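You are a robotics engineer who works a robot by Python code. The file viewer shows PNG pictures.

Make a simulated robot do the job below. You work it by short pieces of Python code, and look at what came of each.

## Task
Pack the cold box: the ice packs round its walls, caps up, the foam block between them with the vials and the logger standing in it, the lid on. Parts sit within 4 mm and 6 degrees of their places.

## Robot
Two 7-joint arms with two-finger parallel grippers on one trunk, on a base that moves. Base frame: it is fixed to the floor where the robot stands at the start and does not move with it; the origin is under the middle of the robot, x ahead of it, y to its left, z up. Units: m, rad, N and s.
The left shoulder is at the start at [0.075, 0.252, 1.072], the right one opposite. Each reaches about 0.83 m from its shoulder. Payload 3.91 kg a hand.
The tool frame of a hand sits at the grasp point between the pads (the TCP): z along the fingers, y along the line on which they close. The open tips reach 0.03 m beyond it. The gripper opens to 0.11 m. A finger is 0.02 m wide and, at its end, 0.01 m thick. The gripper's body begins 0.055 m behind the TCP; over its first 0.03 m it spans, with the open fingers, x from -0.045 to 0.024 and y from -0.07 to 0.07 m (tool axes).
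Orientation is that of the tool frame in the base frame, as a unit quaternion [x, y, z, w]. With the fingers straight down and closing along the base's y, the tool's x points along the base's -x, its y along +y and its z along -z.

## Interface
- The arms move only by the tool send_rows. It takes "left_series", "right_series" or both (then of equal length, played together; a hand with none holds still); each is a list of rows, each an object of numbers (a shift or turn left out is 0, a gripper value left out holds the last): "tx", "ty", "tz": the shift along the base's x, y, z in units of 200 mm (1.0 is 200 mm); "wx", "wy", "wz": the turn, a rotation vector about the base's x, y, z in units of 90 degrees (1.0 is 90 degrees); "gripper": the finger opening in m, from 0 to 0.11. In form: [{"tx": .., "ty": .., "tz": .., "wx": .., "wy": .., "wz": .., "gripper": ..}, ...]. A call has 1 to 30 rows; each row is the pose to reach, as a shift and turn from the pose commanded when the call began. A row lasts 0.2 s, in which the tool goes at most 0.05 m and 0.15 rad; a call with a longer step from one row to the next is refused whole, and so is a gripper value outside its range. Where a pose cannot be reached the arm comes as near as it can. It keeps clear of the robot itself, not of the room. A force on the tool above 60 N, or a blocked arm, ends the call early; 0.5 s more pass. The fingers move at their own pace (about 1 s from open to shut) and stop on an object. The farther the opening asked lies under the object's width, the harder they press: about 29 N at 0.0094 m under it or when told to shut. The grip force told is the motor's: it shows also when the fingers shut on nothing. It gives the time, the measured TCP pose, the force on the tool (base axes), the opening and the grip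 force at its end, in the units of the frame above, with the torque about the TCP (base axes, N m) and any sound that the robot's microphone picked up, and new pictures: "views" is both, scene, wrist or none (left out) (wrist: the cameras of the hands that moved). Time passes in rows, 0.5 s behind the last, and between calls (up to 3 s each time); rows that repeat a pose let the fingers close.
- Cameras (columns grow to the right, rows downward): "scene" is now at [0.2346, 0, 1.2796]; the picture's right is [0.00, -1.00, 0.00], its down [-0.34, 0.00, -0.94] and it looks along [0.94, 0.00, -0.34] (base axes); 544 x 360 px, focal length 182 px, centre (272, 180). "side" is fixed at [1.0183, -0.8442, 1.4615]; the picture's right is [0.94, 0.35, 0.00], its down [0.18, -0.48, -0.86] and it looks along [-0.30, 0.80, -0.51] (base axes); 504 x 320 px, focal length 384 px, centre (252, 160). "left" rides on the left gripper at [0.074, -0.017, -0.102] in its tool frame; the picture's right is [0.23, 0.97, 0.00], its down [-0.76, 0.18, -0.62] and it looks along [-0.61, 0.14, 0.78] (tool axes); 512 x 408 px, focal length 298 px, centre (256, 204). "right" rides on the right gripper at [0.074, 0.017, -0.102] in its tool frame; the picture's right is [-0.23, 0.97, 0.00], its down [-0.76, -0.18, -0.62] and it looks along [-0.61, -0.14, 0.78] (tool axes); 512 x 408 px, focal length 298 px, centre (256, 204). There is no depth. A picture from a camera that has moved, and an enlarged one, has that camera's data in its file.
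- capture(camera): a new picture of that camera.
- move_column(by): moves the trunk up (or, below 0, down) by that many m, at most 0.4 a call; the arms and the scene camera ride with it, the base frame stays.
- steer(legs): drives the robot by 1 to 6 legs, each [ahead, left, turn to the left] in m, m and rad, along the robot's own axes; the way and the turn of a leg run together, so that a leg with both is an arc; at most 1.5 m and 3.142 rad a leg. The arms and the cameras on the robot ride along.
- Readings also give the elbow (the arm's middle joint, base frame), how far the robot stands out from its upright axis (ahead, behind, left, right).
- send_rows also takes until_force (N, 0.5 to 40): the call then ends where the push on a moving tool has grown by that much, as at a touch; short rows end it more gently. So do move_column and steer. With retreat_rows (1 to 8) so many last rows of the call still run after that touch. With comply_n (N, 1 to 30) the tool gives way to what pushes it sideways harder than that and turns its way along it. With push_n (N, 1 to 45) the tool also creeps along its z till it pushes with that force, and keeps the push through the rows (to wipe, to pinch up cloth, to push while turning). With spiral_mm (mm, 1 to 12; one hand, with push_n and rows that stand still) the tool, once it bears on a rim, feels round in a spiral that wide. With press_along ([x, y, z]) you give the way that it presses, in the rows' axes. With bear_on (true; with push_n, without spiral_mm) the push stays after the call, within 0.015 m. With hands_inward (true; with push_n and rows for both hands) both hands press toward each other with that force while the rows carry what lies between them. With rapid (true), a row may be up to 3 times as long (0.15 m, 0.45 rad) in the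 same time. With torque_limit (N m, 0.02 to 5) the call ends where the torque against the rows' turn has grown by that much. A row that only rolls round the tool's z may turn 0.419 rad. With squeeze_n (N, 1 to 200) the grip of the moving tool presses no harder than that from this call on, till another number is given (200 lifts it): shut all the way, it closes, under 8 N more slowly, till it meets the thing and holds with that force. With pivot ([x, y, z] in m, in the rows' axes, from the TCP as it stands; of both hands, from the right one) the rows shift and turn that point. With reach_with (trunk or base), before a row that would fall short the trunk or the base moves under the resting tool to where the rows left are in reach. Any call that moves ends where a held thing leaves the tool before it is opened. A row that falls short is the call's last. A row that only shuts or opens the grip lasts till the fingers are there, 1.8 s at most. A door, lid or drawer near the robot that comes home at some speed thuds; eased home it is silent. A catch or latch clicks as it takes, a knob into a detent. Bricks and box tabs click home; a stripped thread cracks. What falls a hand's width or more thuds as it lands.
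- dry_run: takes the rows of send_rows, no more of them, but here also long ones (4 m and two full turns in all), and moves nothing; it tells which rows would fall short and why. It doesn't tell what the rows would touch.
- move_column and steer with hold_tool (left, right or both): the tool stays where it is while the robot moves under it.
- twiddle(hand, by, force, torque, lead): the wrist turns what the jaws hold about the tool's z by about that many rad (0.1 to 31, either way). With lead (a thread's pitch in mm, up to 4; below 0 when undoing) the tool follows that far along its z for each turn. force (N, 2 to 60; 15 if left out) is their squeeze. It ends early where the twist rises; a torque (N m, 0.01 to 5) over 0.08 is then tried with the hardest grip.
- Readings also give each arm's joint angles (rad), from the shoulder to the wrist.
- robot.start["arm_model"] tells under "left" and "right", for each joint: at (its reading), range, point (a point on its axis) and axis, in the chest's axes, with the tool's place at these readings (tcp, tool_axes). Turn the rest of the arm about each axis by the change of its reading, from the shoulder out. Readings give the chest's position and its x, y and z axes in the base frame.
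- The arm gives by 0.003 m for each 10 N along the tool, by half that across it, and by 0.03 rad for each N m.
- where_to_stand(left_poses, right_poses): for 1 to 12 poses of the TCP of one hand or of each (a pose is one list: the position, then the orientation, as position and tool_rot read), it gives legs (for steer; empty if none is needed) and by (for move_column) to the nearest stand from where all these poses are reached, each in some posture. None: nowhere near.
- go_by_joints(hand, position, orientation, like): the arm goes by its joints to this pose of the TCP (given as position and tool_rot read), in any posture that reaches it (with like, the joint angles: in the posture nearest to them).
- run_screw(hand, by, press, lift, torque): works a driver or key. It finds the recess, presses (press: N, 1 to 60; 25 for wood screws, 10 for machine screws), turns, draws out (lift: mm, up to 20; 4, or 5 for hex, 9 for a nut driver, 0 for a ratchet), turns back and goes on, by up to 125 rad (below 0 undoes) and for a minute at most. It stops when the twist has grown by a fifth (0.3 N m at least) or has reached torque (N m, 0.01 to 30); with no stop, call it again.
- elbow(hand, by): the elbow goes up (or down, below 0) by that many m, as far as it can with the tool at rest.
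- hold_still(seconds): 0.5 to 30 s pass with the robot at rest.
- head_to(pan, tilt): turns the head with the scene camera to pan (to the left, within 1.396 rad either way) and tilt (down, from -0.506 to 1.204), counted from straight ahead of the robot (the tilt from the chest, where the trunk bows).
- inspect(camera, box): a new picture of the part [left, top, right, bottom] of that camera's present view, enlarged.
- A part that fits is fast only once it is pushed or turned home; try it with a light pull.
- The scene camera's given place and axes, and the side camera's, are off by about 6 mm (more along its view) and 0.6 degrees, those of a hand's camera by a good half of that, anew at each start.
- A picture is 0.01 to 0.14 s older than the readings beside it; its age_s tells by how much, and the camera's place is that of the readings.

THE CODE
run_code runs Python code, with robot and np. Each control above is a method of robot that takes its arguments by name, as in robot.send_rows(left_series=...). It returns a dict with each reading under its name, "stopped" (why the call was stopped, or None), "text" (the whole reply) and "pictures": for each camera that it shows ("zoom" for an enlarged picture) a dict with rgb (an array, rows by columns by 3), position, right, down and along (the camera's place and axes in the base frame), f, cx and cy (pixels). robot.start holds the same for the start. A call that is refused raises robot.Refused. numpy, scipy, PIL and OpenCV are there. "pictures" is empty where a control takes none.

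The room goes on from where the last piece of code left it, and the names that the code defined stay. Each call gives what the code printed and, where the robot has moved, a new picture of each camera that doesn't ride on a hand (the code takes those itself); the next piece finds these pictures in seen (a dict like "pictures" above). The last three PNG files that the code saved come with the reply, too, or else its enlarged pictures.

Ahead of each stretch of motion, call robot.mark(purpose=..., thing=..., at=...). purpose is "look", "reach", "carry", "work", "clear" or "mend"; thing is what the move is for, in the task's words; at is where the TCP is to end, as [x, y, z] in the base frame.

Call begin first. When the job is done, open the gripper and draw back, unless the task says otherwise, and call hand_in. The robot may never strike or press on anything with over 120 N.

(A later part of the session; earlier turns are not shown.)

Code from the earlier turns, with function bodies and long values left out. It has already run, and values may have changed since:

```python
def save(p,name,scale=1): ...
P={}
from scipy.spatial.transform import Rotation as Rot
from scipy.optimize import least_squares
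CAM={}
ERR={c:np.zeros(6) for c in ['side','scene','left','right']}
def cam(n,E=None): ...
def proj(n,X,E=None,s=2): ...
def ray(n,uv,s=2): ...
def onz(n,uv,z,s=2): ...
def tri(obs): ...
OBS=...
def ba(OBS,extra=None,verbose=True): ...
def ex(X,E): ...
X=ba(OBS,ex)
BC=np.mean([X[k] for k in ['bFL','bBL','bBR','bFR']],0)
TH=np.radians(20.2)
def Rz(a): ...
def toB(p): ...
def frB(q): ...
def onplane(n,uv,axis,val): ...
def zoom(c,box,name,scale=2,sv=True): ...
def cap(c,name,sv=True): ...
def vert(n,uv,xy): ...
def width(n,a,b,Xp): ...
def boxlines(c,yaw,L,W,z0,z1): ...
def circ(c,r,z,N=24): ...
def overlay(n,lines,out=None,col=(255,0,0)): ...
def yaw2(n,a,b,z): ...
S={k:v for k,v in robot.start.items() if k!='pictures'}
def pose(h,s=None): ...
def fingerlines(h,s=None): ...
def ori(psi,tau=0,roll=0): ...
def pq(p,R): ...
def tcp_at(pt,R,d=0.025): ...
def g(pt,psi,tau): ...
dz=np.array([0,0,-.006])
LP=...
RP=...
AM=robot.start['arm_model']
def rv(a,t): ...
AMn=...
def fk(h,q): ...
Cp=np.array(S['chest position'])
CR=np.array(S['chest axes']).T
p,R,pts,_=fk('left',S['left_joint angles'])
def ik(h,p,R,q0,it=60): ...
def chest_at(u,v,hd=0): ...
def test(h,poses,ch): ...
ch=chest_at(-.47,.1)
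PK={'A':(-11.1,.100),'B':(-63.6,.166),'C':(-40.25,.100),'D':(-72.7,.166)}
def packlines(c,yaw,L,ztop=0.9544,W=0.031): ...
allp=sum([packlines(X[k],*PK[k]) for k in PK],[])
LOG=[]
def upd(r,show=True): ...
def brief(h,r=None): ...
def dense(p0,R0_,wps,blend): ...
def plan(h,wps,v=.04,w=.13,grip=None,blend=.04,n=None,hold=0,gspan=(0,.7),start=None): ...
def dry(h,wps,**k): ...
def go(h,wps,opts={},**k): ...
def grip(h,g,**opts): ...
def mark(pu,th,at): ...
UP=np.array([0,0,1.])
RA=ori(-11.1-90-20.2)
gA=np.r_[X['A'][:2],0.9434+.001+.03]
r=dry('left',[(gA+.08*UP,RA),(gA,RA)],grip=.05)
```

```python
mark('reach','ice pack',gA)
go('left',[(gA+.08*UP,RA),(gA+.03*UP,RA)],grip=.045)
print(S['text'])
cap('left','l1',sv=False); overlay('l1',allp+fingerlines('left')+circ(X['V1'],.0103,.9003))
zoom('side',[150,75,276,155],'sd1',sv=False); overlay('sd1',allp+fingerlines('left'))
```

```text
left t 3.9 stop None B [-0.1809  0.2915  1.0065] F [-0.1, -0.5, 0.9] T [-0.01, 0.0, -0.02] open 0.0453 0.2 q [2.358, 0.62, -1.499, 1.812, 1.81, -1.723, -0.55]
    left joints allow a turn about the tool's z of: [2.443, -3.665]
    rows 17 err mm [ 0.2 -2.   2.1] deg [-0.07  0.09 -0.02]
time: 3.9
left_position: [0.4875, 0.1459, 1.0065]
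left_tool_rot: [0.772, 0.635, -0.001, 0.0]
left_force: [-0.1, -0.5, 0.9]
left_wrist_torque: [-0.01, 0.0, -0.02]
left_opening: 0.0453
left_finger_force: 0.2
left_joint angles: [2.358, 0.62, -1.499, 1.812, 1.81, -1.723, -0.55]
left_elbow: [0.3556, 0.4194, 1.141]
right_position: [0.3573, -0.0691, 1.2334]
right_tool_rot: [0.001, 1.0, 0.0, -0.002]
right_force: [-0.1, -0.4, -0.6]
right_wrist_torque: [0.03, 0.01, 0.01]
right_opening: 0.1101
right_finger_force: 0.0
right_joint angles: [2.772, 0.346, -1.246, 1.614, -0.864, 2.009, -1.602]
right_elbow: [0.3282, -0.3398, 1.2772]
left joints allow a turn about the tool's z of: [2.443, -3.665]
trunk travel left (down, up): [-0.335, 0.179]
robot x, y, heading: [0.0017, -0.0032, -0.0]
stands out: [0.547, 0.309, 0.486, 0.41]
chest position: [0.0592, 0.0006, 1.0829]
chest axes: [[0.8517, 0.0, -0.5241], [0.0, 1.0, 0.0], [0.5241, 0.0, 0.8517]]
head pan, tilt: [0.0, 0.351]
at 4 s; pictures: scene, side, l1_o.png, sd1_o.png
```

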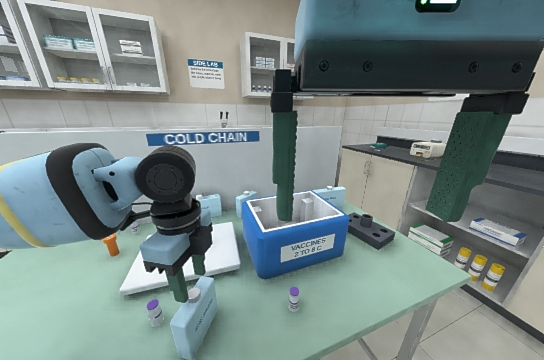

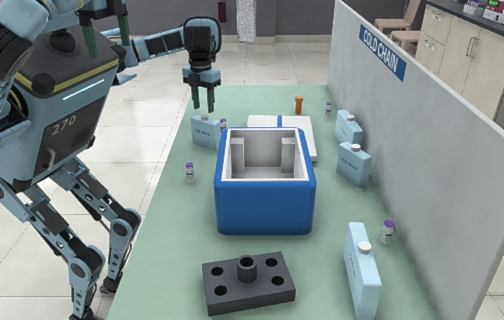

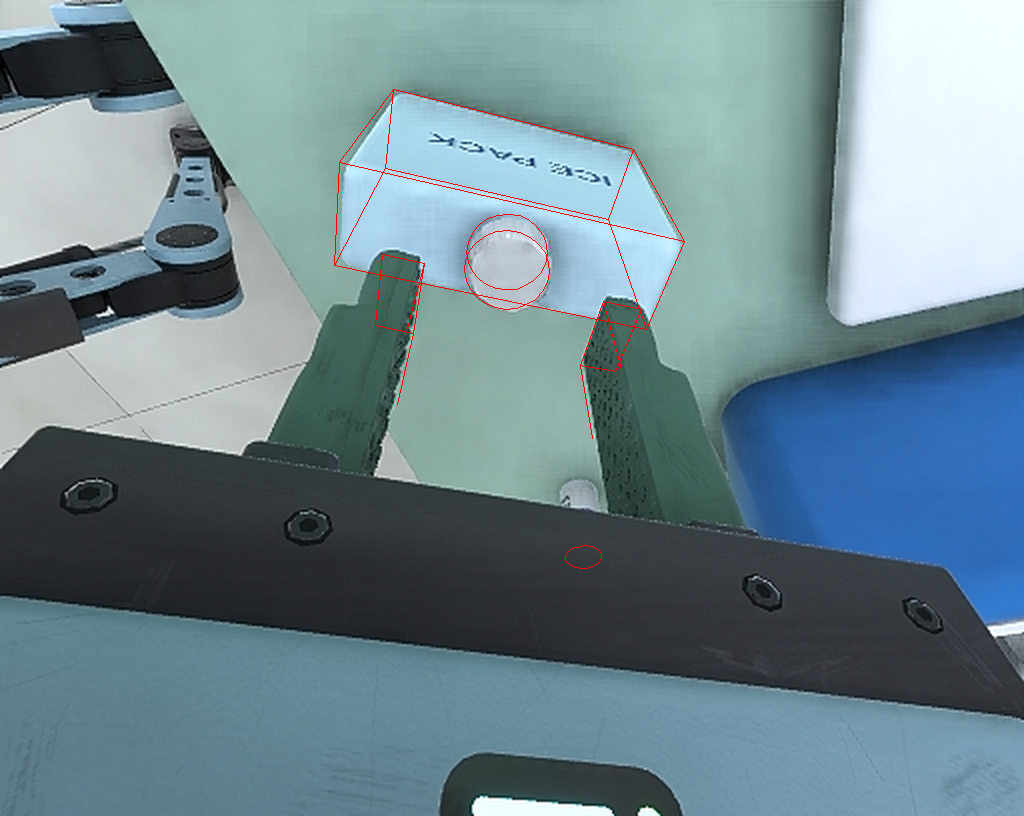

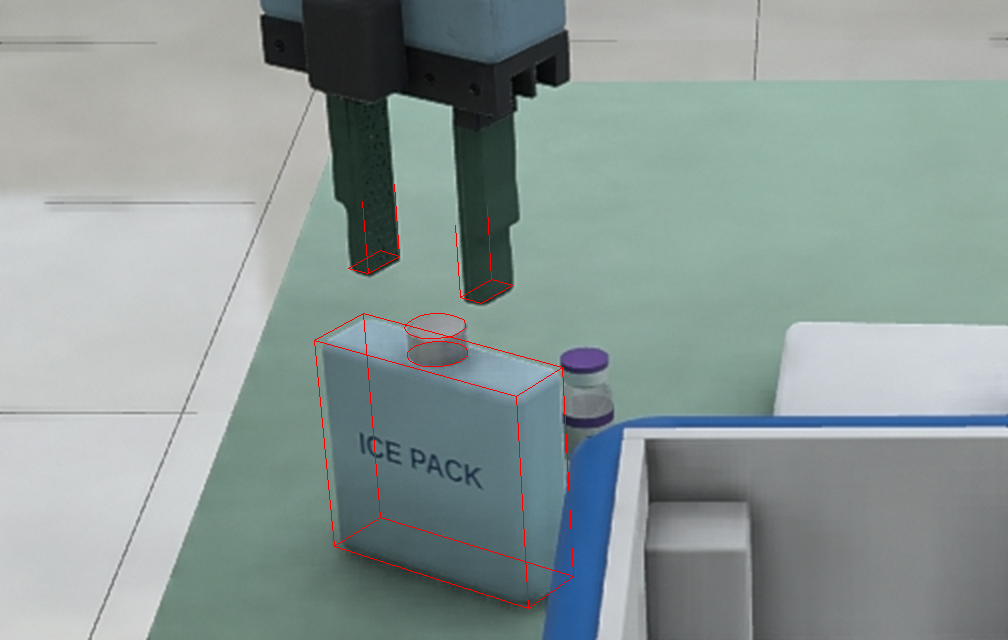

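```python
r=robot.capture(camera='left'); print(r.keys(), r['text'])
def camraw(p):
    R=np.array([p['right'],p['down'],p['along']],float).T; U,_,Vt=np.linalg.svd(R); return np.array(p['position'],float),U@Vt
HE={}
for h in ('left','right'):
    p,R=pose(h,robot.start); o,Rc=camraw(P['s_'+h]); HE[h]=(R.T@(o-p),R.T@Rc); print(HE[h])
def toolfrom(h,pic):
    o,Rc=camraw(pic); R=Rc@HE[h][1].T; return o-R@HE[h][0],R
print(toolfrom('left',P['l1'])[0],toolfrom('left',r['pictures']['left'])[0],pose('left')[0])
```

```text
dict_keys(['stopped', 'text', 'taken', 'pictures']) taken
(array([ 0.0734, -0.0174, -0.1027]), array([[ 0.2257, -0.7617, -0.6073],
       [ 0.9742,  0.175 ,  0.1426],
       [-0.0024, -0.6238,  0.7816]]))
(array([ 0.0735,  0.0176, -0.1009]), array([[-0.2272, -0.7595, -0.6095],
       [ 0.9739, -0.1789, -0.1401],
       [-0.0026, -0.6254,  0.7803]]))
[0.4884 0.1473 1.0058] [0.4884 0.1473 1.0058] [0.4875 0.1459 1.0065]
at 4 s; pictures: none, as the robot has not moved
```

```python
for c in ('scene','right'):
    z=robot.capture(camera=c)['pictures'][c]
    for p in (P['s_'+c],z): print(c,p['position'],p['right'],p['down'],p['along'])
print(P['l1']['position'],P['l1']['right'],P['l1']['down'],P['l1']['along'])
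for h in ('left','right'):
    p,R,_,_=fk(h,AMn[h]['at']); p=Cp+CR@p; R=CR@R; o,Rc=camraw(P['s_'+h]); print(h,R.T@(o-p),R.T@Rc)
```

```text
scene [0.2346 0.     1.2796] [ 0. -1.  0.] [-0.3429  0.     -0.9394] [ 0.9394  0.     -0.3429]
scene [0.2343 0.     1.2805] [ 0. -1.  0.] [-0.3428  0.     -0.9394] [ 0.9394  0.     -0.3428]
right [ 0.2843 -0.0514  1.3346] [0.2291 0.9734 0.0017] [ 0.7617 -0.1804  0.6223] [ 0.6061 -0.1413 -0.7827]
right [ 0.2842 -0.0514  1.3346] [0.2292 0.9734 0.0017] [ 0.7617 -0.1804  0.6224] [ 0.6061 -0.1414 -0.7827]
[0.4858 0.2228 1.1084] [0.9994 0.0329 0.0002] [ 0.0256 -0.7807  0.6244] [ 0.0207 -0.624  -0.7811]
left [ 0.0733 -0.0166 -0.102 ] [[ 0.2261 -0.7617 -0.607 ]
 [ 0.9741  0.1761  0.1418]
 [-0.0012 -0.6234  0.7818]]
right [ 0.0745  0.0177 -0.1014] [[-0.2269 -0.7613 -0.6073]
 [ 0.9739 -0.1787 -0.1399]
 [-0.002  -0.6232  0.782 ]]
at 4 s; pictures: none, as the robot has not moved
```

```python
def mkHE(sg):
    a=np.radians(13.1); t=np.radians(38.56)
    r=np.array([sg*np.sin(a),np.cos(a),0]); al=np.array([-np.sin(t)*np.cos(a),sg*np.sin(t)*np.sin(a),np.cos(t)])
    return np.array([.074,-sg*.0172,-.1018]),np.array([r,np.cross(al,r),al]).T
HE={'left':mkHE(1),'right':mkHE(-1)}
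DIFF={'left':[],'right':[]}
def upd(r,show=True):
    for k,v in r.items():
        if k not in('pictures',): S[k]=v
    LOG.append(r['text'])
    for h in ('left','right'):
        p,R=toolfrom(h,robot.capture(camera=h)['pictures'][h])
        if h+'_position' in r:
            pr,Rr=pose(h,r); DIFF[h].append(np.r_[R.T@(pr-p),Rot.from_matrix(R.T@Rr).as_rotvec()])
        S[h+'_position']=p; S[h+'_tool_rot']=Rot.from_matrix(R).as_quat()
    if show: print(r['text'])
    return r
def refresh(): upd({'text':S['text']},False)
refresh(); print(pose('left'))
gA=np.r_[X['A'][:2],0.9434+.0015+.03]
go('left',[(gA,RA)],v=.015)
grip('left',0.0)
cap('left','l2',sv=False); overlay('l2',allp+fingerlines('left'))
zoom('side',[164,95,248,148],'sd2');
```

```text
(array([0.4883, 0.1467, 1.0067]), array([[ 0.1945,  0.9809,  0.0002],
       [ 0.9809, -0.1945, -0.0013],
       [-0.0013,  0.0005, -1.    ]]))
left t 5.2 stop None B [-0.1805  0.2932  0.9729] F [0.2, 0.2, 3.0] T [0.07, 0.08, -0.02] open 0.0452 0.1 q [2.302, 0.637, -1.518, 1.85, 1.754, -1.681, -0.539]
    left joints allow a turn about the tool's z of: [2.443, -3.84]
    rows 4 err mm [ 0.1 -0.2 -2. ] deg [-0.17  0.   -0.05]
left t 6.0 stop None B [-0.1804  0.2931  0.9731] F [1.4, 0.3, 3.3] T [-0.01, -0.02, -0.01] open 0.0235 29.1 q [2.302, 0.637, -1.518, 1.85, 1.754, -1.681, -0.539]
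    left_mean force: [0.37, 0.12, 3.45]
    right_mean force: [0.2, -0.17, 0.12]
    left joints allow a turn about the tool's z of: [2.443, -3.84]
at 6 s; pictures: scene, side, l2_o.png, sd2.png
```

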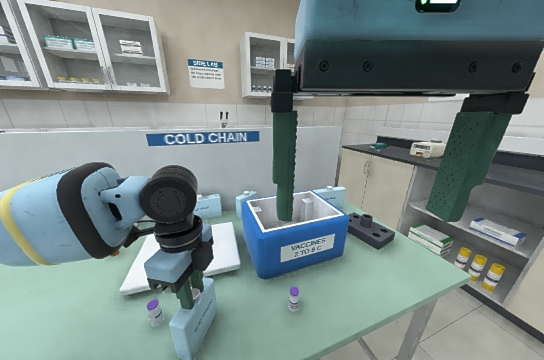

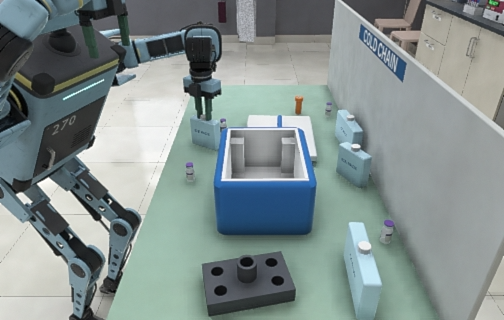

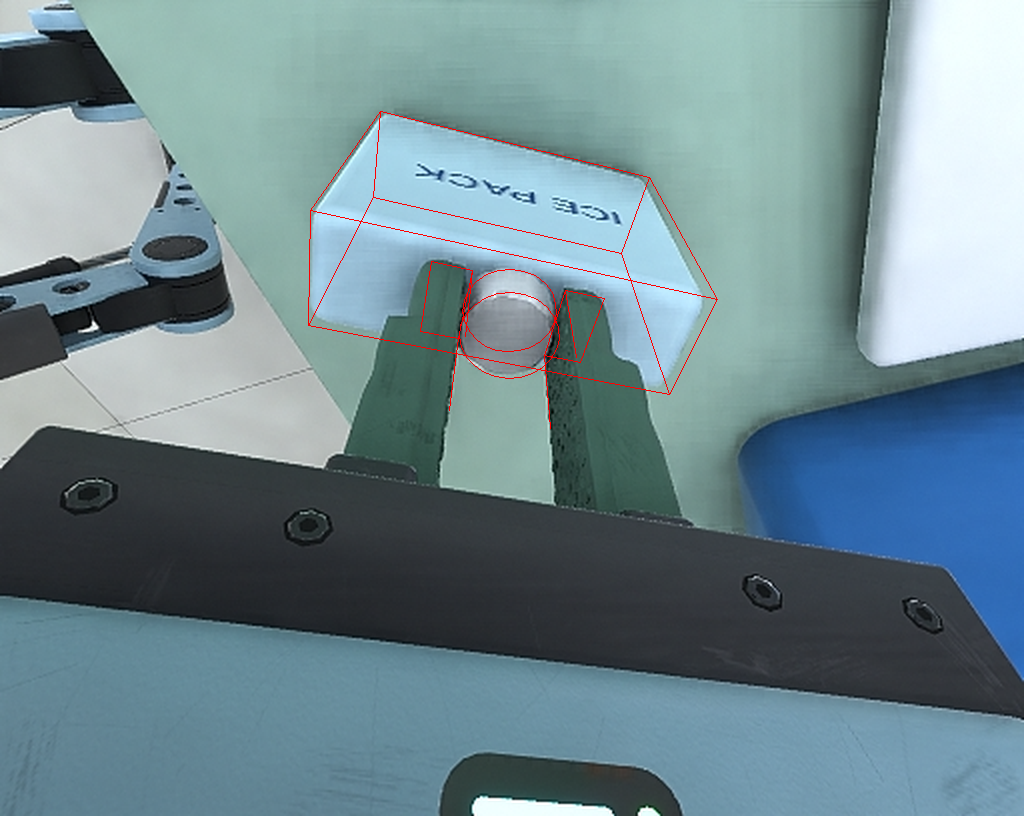

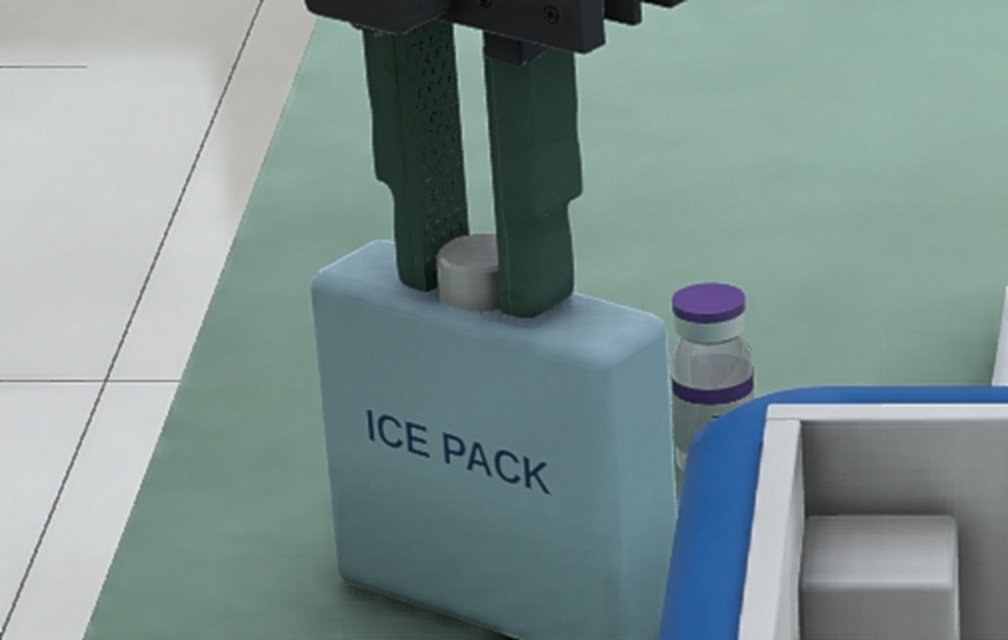

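```python
def held(h,c,Robj):
    p,R=pose(h); return (R.T@(np.array(c)-p),R.T@Robj)
def objpose(h,G):
    p,R=pose(h); return p+R@G[0],R@G[1]
def toolfor(G,c,Robj):
    R=Robj@G[1].T; return np.array(c)-R@G[0],R
GA=held('left',X['A'],Rz(np.radians(-11.1)))
def rows2(lw,rw,lk={},rk={}):
    a=plan('left',lw,**lk); b=plan('right',rw,**rk); n=max(len(a),len(b))
    return plan('left',lw,**{**lk,'n':n}),plan('right',rw,**{**rk,'n':n})
def go2(lw,rw,lk={},rk={},opts={},test=True):
    a,b=rows2(lw,rw,lk,rk); assert len(a)<=30,len(a)
    if test:
        t=robot.dry_run(left_series=a,right_series=b)['text']
        if not t.startswith('every row'): print(t); raise Exception('dry run')
    r=upd(robot.send_rows(left_series=a,right_series=b,**opts),False)
    for h,w in (('left',lw),('right',rw)):
        brief(h); p,R=pose(h); print('    rows',len(a),'err mm',np.round((p-w[-1][0])*1000,1),'deg',np.round(np.degrees(Rot.from_matrix(R@w[-1][1].T).as_rotvec()),2))
    return r
mark('carry','ice pack',frB([0,.1025,.998]))
p,R=pose('left')
go2([(p+.06*UP,R),(np.array([.475,.13,1.14]),ori(-90-20.2))],[(np.array([.46,-.29,1.16]),ori(-20.2-3))],lk=dict(v=.03),rk=dict(grip=.045))
cap('left','l3',sv=False)
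def packl(c,R,L):
    return [(c+R@a,c+R@b) for a,b in boxlines([0,0],0,L,.030,-.106,-.011)+circ([0,0],.012,0)]
overlay('l3',packl(*objpose('left',GA),.1))
```

```text
left t 8.3 stop None B [-0.1974  0.2822  1.1404] F [-1.0, 0.0, -3.1] T [0.0, 0.0, -0.01] open 0.0235 29.4 q [2.613, 0.508, -1.449, 1.597, 2.028, -1.901, -0.379]
    left joints allow a turn about the tool's z of: [2.618, -3.491]
    right joints allow a turn about the tool's z of: [5.236, -0.698]
    rows 9 err mm [0.3 1.5 0.4] deg [ 0.09 -0.05 -0.02]
right t 8.3 stop None B [-0.3572 -0.1083  1.1576] F [0.0, 0.8, 0.2] T [0.03, -0.01, 0.0] open 0.0452 0.0 q [2.723, 0.873, -1.534, 1.667, -1.11, 2.014, -2.183]
    left joints allow a turn about the tool's z of: [2.618, -3.491]
    right joints allow a turn about the tool's z of: [5.236, -0.698]
    rows 9 err mm [ 0.1 -0.2 -2.4] deg [-0.33  0.09 -0.05]
at 8 s; pictures: scene, side, l3_o.png
```

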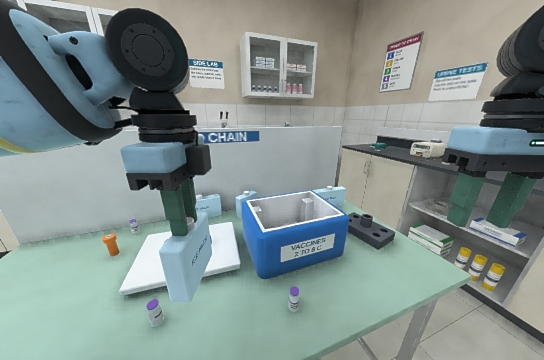

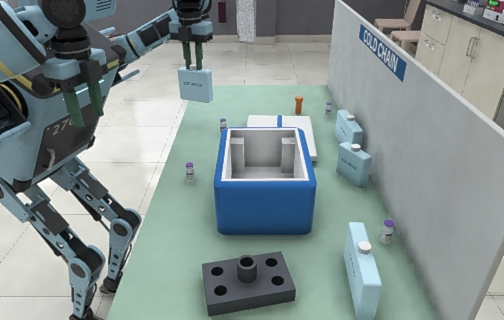

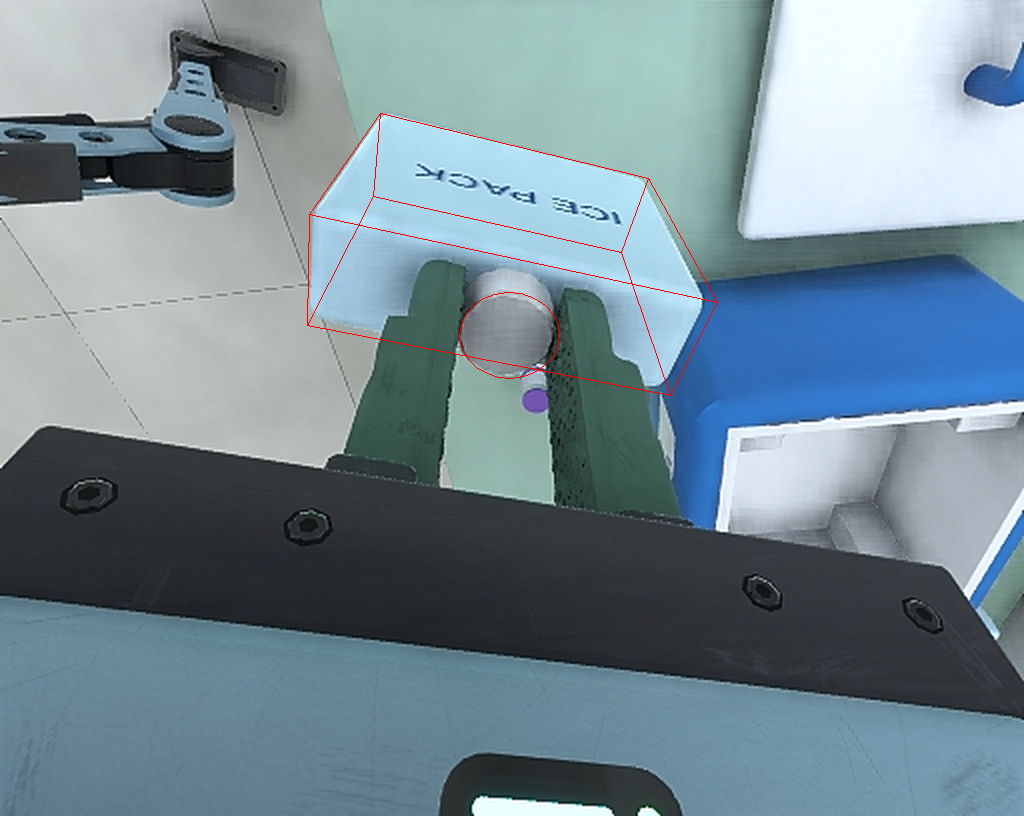

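```python
def leg_to(xy,hd,cur):
    th=hd-cur[2]; d=Rz(-cur[2])[:2,:2]@(np.array(xy)-cur[:2])
    V=np.eye(2) if abs(th)<1e-6 else np.array([[np.sin(th),-(1-np.cos(th))],[1-np.cos(th),np.sin(th)]])/th
    a=np.linalg.solve(V,d); return [float(a[0]),float(a[1]),float(th)]
leg=leg_to(frB([-.47,.09,0])[:2],TH,np.array([0,0,0.])); print(leg)
upd(robot.steer(legs=[leg]))
mark('look','cold box',pose('left')[0])
upd(robot.head_to(pan=0.0,tilt=0.85),False); print(S['head pan, tilt'])
brief('left');brief('right')
def boxmodel():
    L=boxlines(BC,TH,.1748,.2386,.873,BC[2])+boxlines(BC,TH,.1905,.2545,BC[2],BC[2])
    for a in(-1,1):
        for b in(-1,1): L+=boxlines(frB([a*.0697,b*.1021,0]),TH,.0354,.0344,.873,.967)
    return L
cap('left','l4',sv=False); overlay('l4',boxmodel()+allp)
cap('right','r4',sv=False); overlay('r4',boxmodel()+allp)
cap('scene','c4',sv=False); overlay('c4',boxmodel()+allp); print(toB(cam('c4')[0]))
```

```text
[0.2576213248224501, -0.19192648483202582, 0.35255650890285456]
time: 11.0
left_position: [0.6834, 0.141, 1.1403]
left_tool_rot: [0.575, 0.818, 0.0, -0.001]
left_force: [0.0, 0.1, -2.8]
left_wrist_torque: [-0.03, 0.0, -0.02]
left_opening: 0.0235
left_finger_force: 28.9
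left_joint angles: [2.613, 0.508, -1.449, 1.597, 2.028, -1.901, -0.379]
left_elbow: [0.4747, 0.3377, 1.2159]
right_position: [0.813, -0.2609, 1.159]
right_tool_rot: [-0.146, 0.989, -0.003, 0.001]
right_force: [0.2, 0.3, 0.2]
right_wrist_torque: [0.02, 0.02, 0.0]
right_opening: 0.0452
right_finger_force: 0.1
right_joint angles: [2.723, 0.873, -1.534, 1.667, -1.11, 2.014, -2.183]
right_elbow: [0.7005, -0.5103, 1.2076]
trunk travel left (down, up): [-0.335, 0.179]
robot x, y, heading: [0.2826, -0.1469, 0.343]
stands out: [0.53, 0.309, 0.457, 0.557]
chest position: [0.3381, -0.1247, 1.0823]
chest axes: [[0.8002, 0.2895, -0.5253], [-0.3401, 0.9404, 0.0002], [0.494, 0.1785, 0.8509]]
head pan, tilt: [0.0, 0.351]
[0.0, 0.848]
left t 12.3 stop None B [0.0028 0.2186 1.1394] F [0.2, -0.2, -2.5] T [-0.02, 0.0, 0.02] open 0.0235 29.3 q [2.613, 0.508, -1.449, 1.597, 2.028, -1.901, -0.379]
right t 12.3 stop None B [-0.0146 -0.2031  1.1575] F [-0.8, 0.7, -0.4] T [0.0, -0.03, -0.01] open 0.0452 0.1 q [2.723, 0.873, -1.534, 1.667, -1.11, 2.014, -2.183]
[-0.2572  0.0901  1.2287]
at 12 s; pictures: scene, side, l4_o.png, r4_o.png, c4_o.png
```

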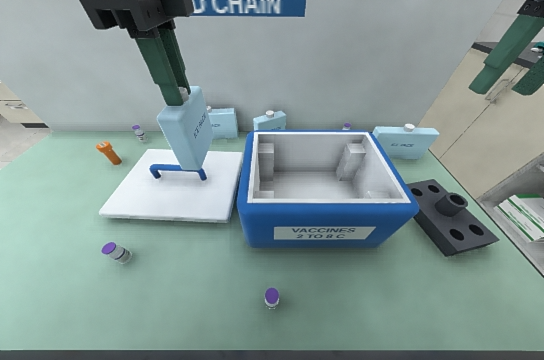

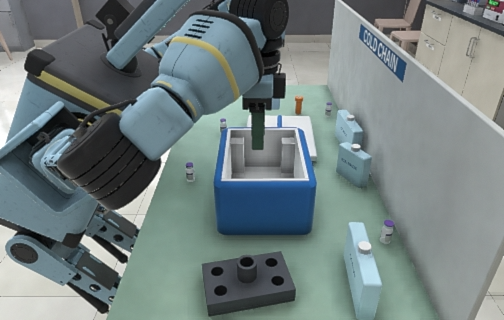

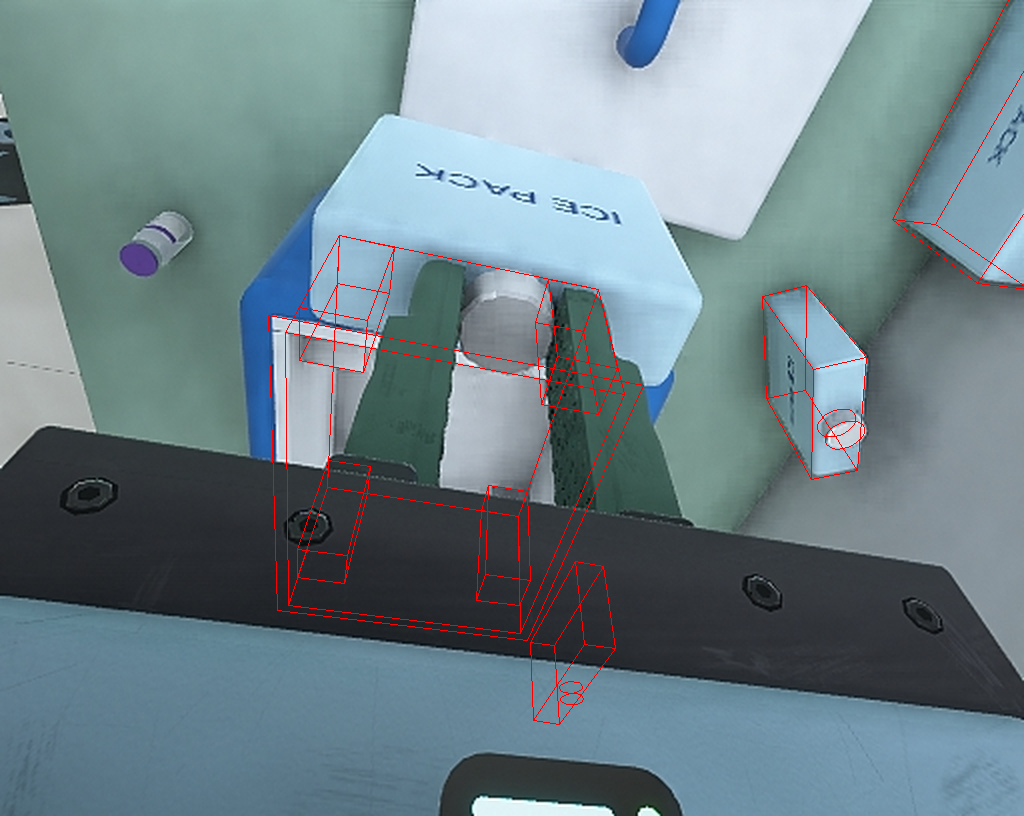

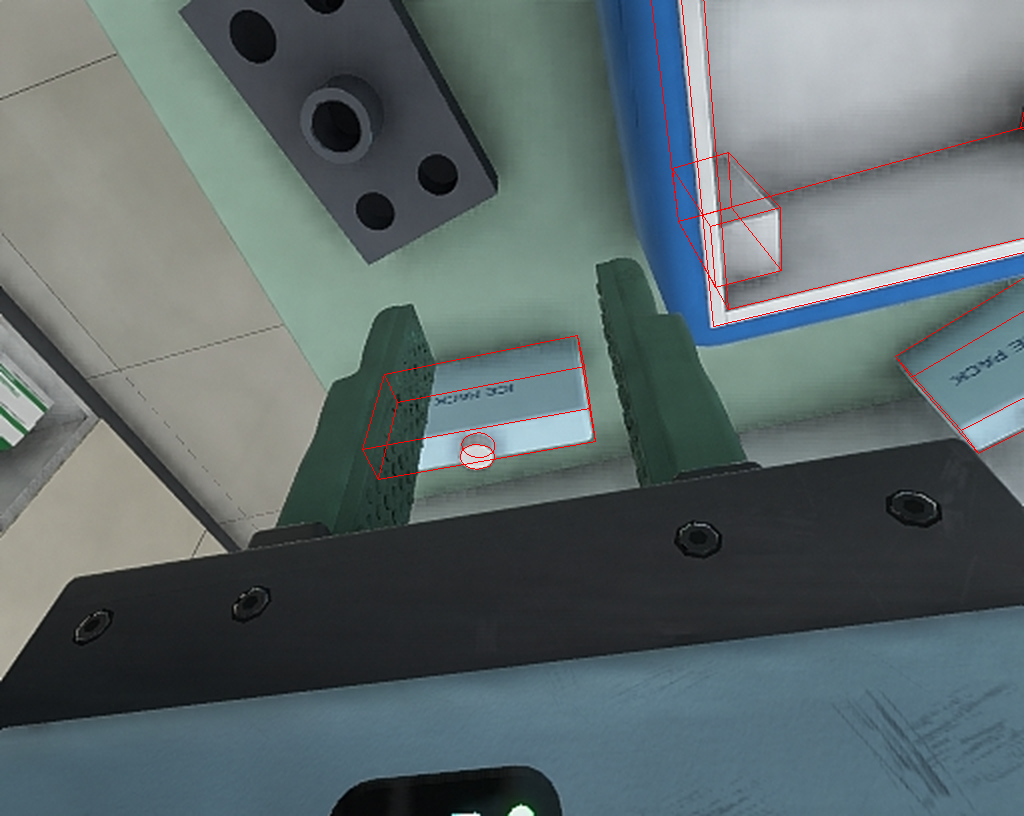

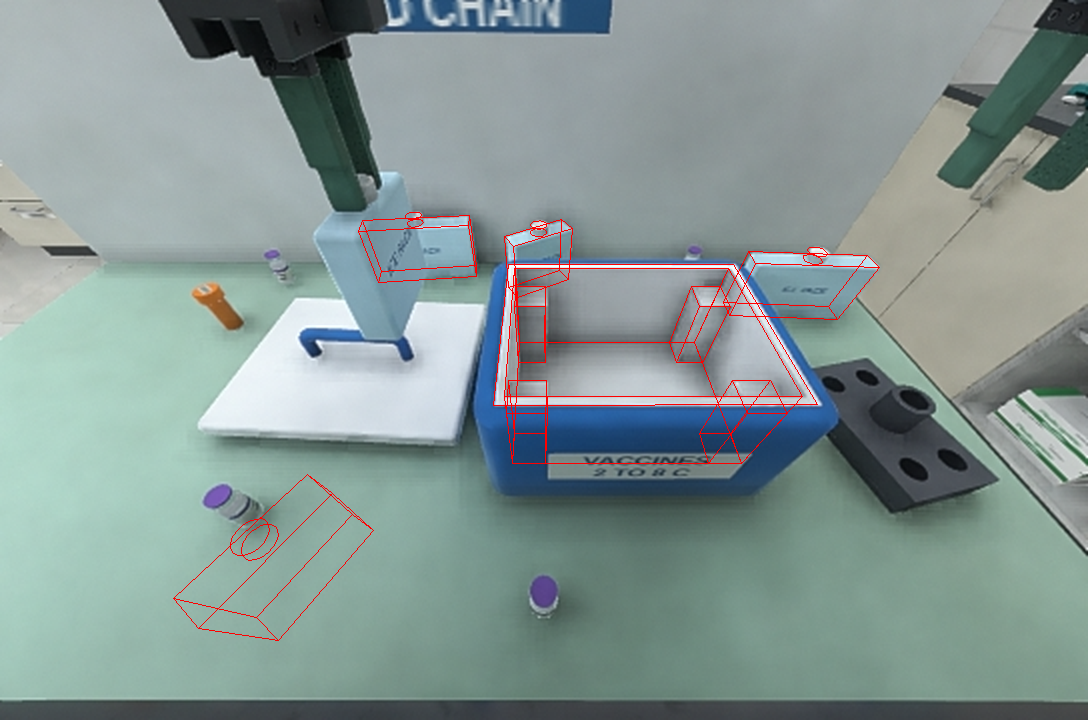

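```python
zoom('right',[80,0,270,151],'r5'); zoom('right',[200,100,390,251],'r6'); zoom('scene',[235,110,425,236],'c5');
```

```text
at 12 s; pictures: r5.png, r6.png, c5.png
```

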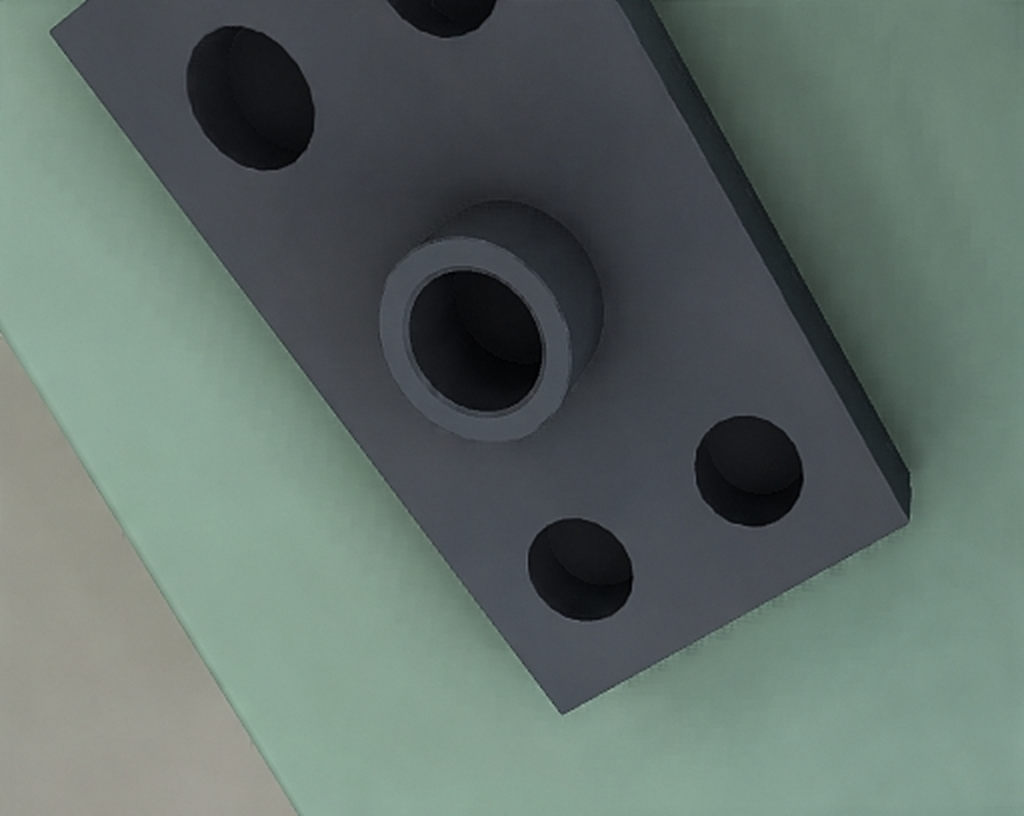

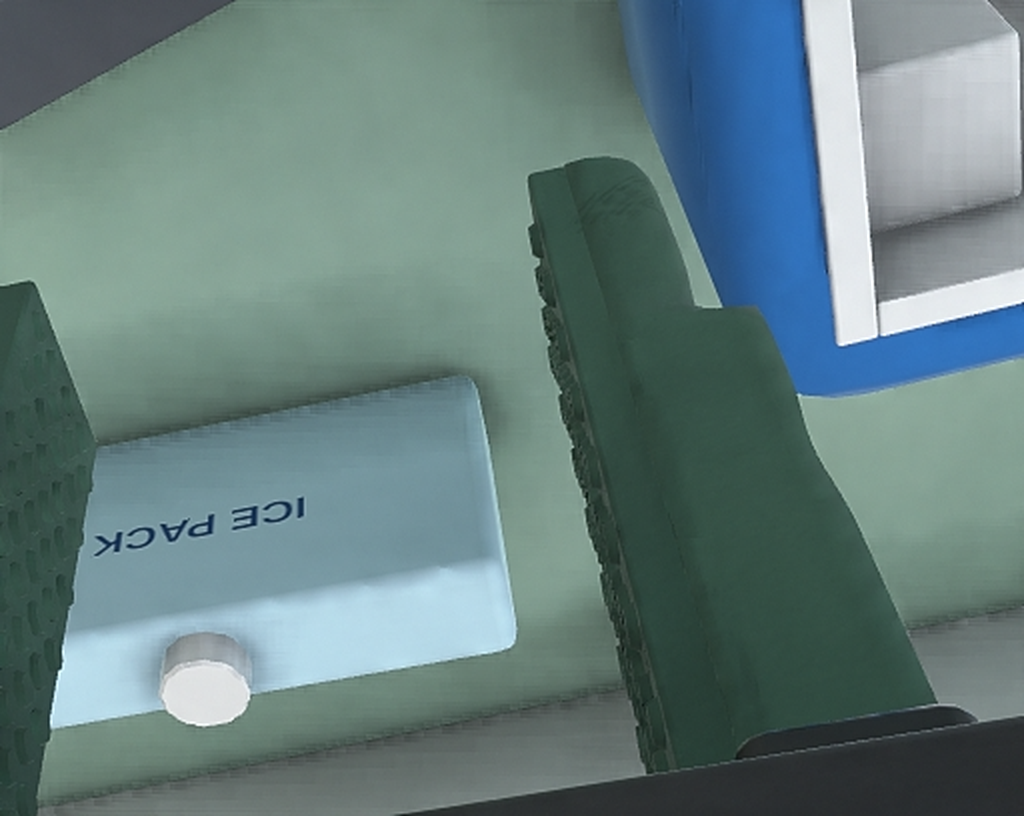

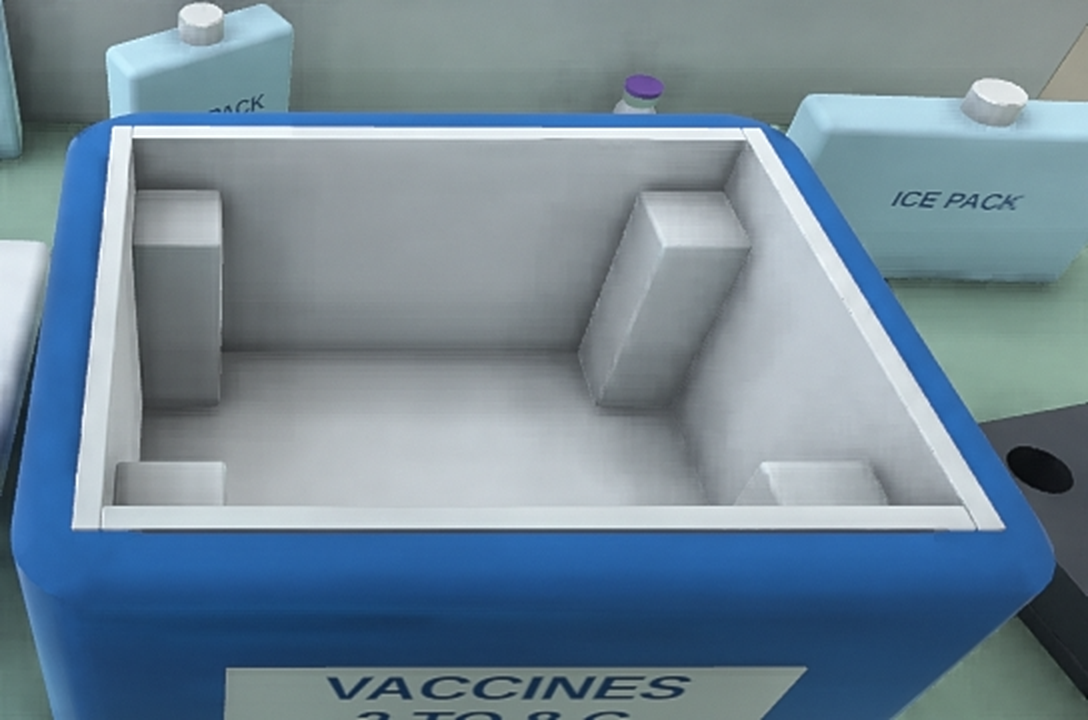

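```python
zoom('left',[40,80,190,200],'l5'); zoom('left',[350,130,500,250],'l6'); zoom('scene',[80,110,300,320],'c6');
```

```text
at 12 s; pictures: l5.png, l6.png, c6.png
```

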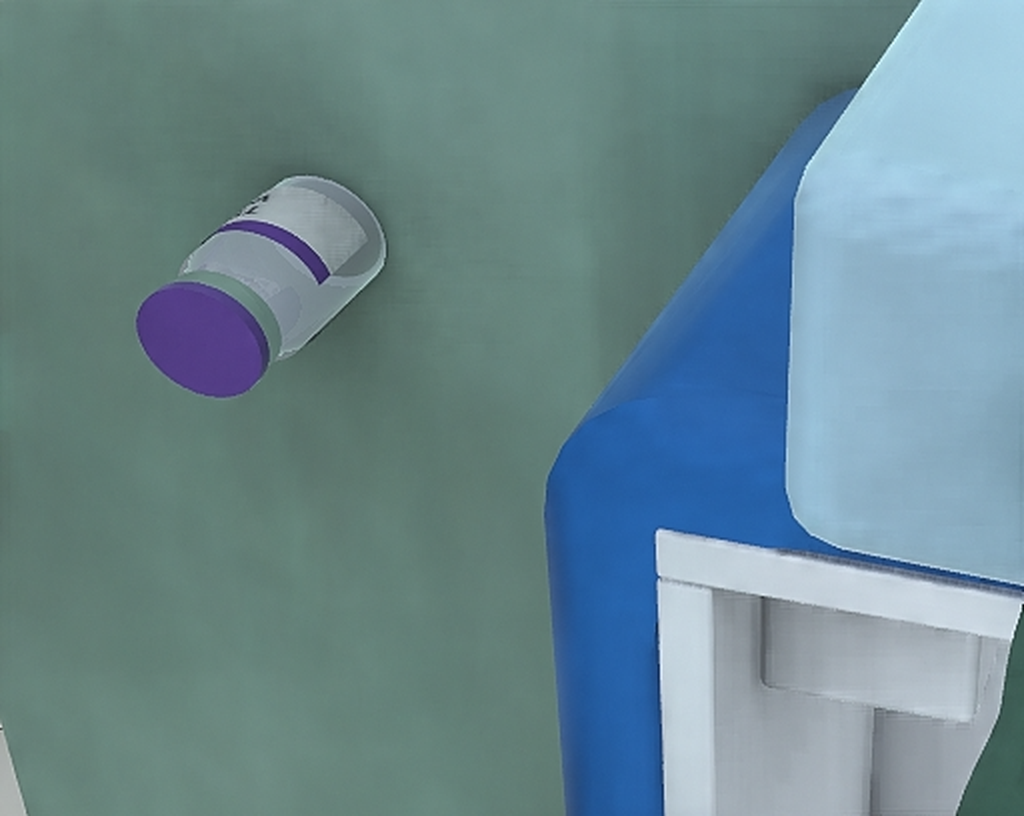

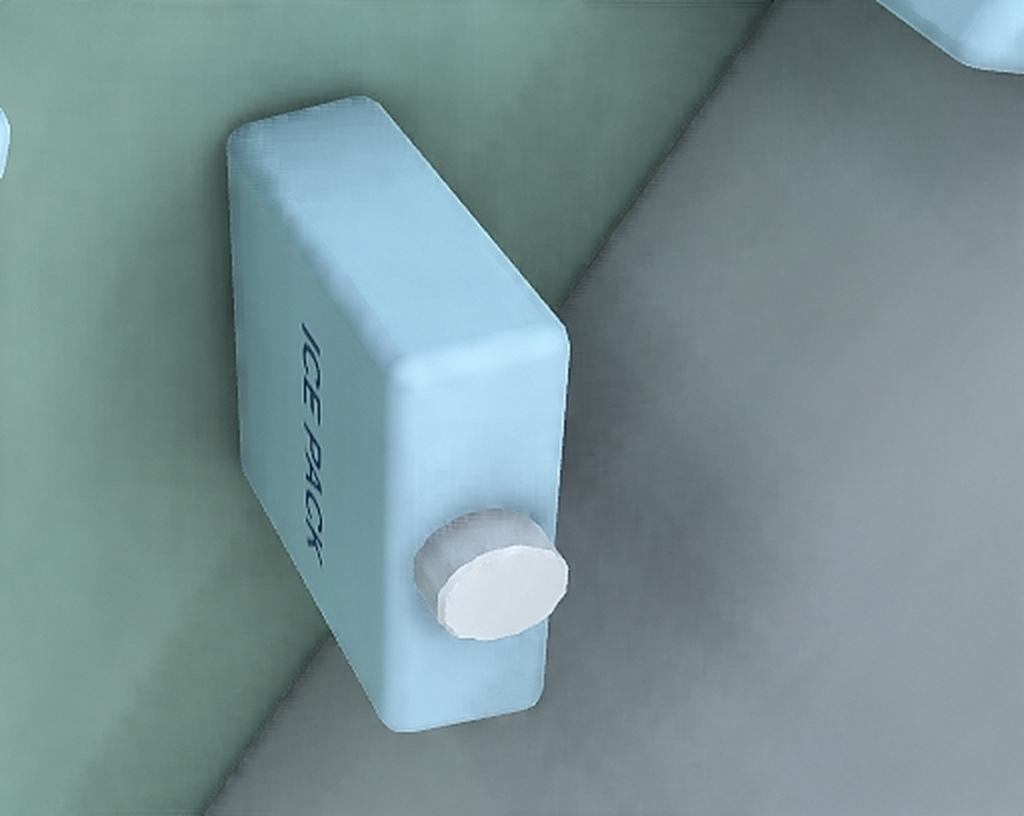

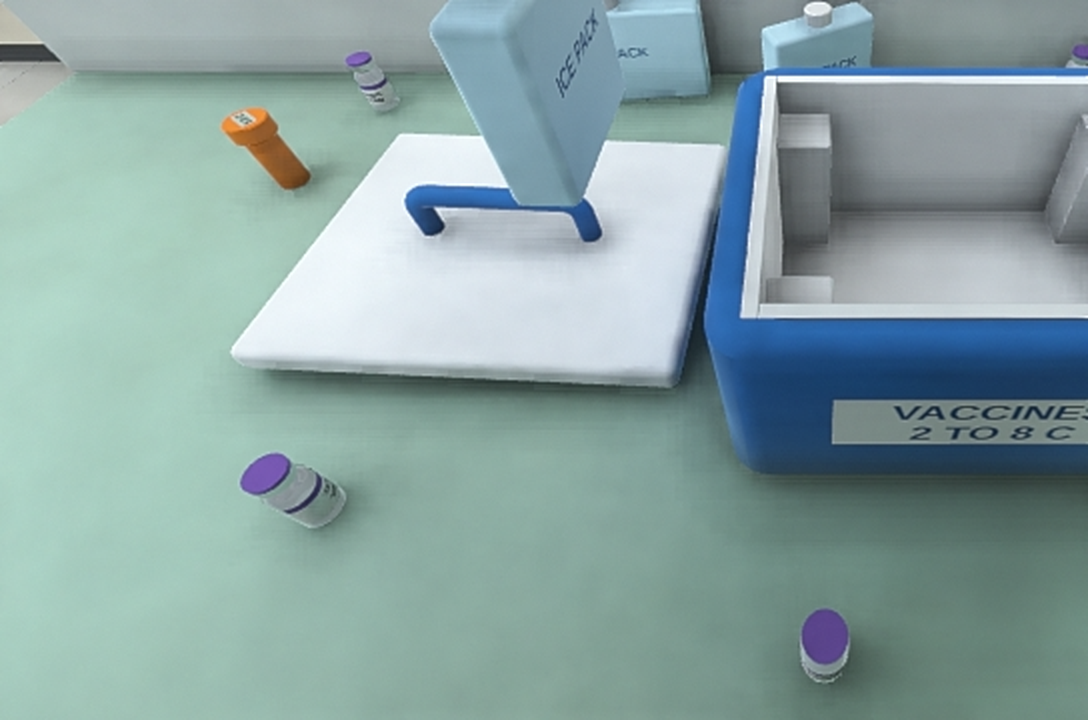

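```python
def add(n,**k):
    for key,uv in k.items(): OBS.setdefault(key,[]).append((n,uv))
add('r5',f2=(50,32),f3=(563,715),f4=(909,523),h2=(250,98),h3=(580,569),h4=(749,471),tube=(476,340))
add('sd_foam',f4=(769,88),h4=(691,179))
add('r6',bBR=(836,346),D=(205,693))
add('c5',bBL=(112,126),bBR=(761,127),bFL=(71,529),bFR=(1005,529),C=(201,14),D=(999,92),V4=(644,85),lTL=(227,667),lTR=(808,667))
add('sd_near',V4=(554,100))
add('l5',V1=(201,340),bFL=(656,529)); add('l6',C=(503,593))
add('c6',V1=(825,636),V2=(265,474),V3=(358,59),LG=(245,119))
add('l1',A=(507,270))
FOBS=[('l_a',(717,477),1,-1,.11),('l_a',(719,660),-1,-1,.11),('l_b',(919,319),1,1,.11),('l_b',(858,434),-1,1,.11),
('r_a',(437,353),1,1,.1101),('r_a',(437,505),-1,1,.1101),('s_right',(294,329),1,-1,.1101),('s_right',(323,386),-1,-1,.1101),
('r6',(528,174),1,1,.0452),('r6',(33,281),1,-1,.0452),('r6',(97,447),-1,-1,.0452)]
def fres(E,par):
    r=[]
    for n,uv,sx,sy,w in FOBS:
        p,R=toolfrom(CAM[n],P[n]); r+=list((proj(n,p+R@np.array([sx*par[0],sy*(w/2+par[1]),par[2]]),E)-uv)/3)
    return r
FP=np.array([.0098,.001,.030])
def ex(X,E):
    r=[]
    for g in (['V1','V2','V3','V4'],['A','B','C','D'],['bFL','bBL','bBR','bFR'],['f1','f2','f3','f4','h1','h2','h3','h4'],['lTL','lTR'],['lBL','lBR']):
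        z=np.array([X[k][2] for k in g]); r+=list((z-z.mean())/0.0003)
    return r
X=ba(OBS,ex)
s=least_squares(lambda p:fres(ERR,p),FP); print(s.x,np.round(s.fun*3,1))
```

```text
side [2.4 0.9 1. ] [ 0.04 -0.01  0.31]
scene [-1.   2.2  3.6] [ 0.09  0.23 -0.26]
left [ 1.6  1.4 -3.2] [-0.39 -0.15  0.01]
right [ 0.4  2.6 -3.1] [-0.07 -0.09  0.  ]
V1 [ 0.5378 -0.0525  0.9022] [0.7, 0.6, 1.7, 1.0, 1.0, 0.8]
V2 [0.5061 0.2473 0.9021] [1.3, 1.3, 0.2, 0.5, 1.3]
A [0.4887 0.148  0.9562] [1.4, 1.5, 1.1, 0.3, 2.2]
LG [0.7082 0.5023 0.9164] [0.6, 1.8, 0.9, 1.1]
V3 [0.8217 0.5138 0.9021] [0.1, 0.1, 0.4]
B [0.9231 0.2995 0.9562] [0.5, 0.9]
C [0.9646 0.1097 0.956 ] [0.4, 0.9, 1.2, 0.8]
D [ 1.0301 -0.2736  0.956 ] [0.6, 1.0, 1.0, 0.3]
bFL [0.6265 0.0213 0.9935] [1.5, 0.8, 1.4, 0.5, 0.1]
bBL [0.8055 0.0871 0.9935] [1.0, 0.4, 0.8]
bBR [ 0.8934 -0.1529  0.9936] [0.5, 1.7, 0.3, 1.4]
bFR [ 0.7147 -0.2184  0.9935] [0.2, 1.0, 0.5]
f1 [ 0.7289 -0.3576  0.8831] [0.3, 0.3]
f2 [ 0.7835 -0.4433  0.883 ] [0.6, 1.5, 0.5]
f3 [ 0.9236 -0.354   0.8831] [0.5, 1.6, 0.5]
h1 [ 0.7665 -0.3651  0.8832] [0.3, 0.6]
h2 [ 0.7925 -0.4059  0.8831] [0.3, 0.7, 0.4]
h3 [ 0.8855 -0.3466  0.8831] [0.5, 0.6, 0.7]
tube [ 0.826  -0.3557  0.9205] [0.6, 0.8, 0.5]
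lTL [ 0.6241 -0.0253  0.95  ] [0.2, 1.0, 0.4]
lBL [ 0.6218 -0.0251  0.902 ] [0.3, 0.4]
lTR [ 0.6824 -0.1851  0.95  ] [0.4, 0.9, 0.2]
lBR [ 0.6789 -0.1843  0.9021] [0.3, 0.7]
f4 [ 0.8691 -0.2683  0.8832] [0.5, 0.6]
h4 [ 0.8597 -0.3058  0.8831] [0.2, 0.2]
V4 [ 1.0733 -0.122   0.9021] [0.3, 0.2]
[0.0095 0.0005 0.0271] [  1.2  15.6   1.6  14.   -1.6  10.2  -0.9   9.    3.4  -5.6   3.3 -12.4  -1.1  -3.1   0.9  -2.1   2.1  -8.5   0.9  -9.5  -0.4  -9.6]
at 12 s; pictures: none, as the robot has not moved
```

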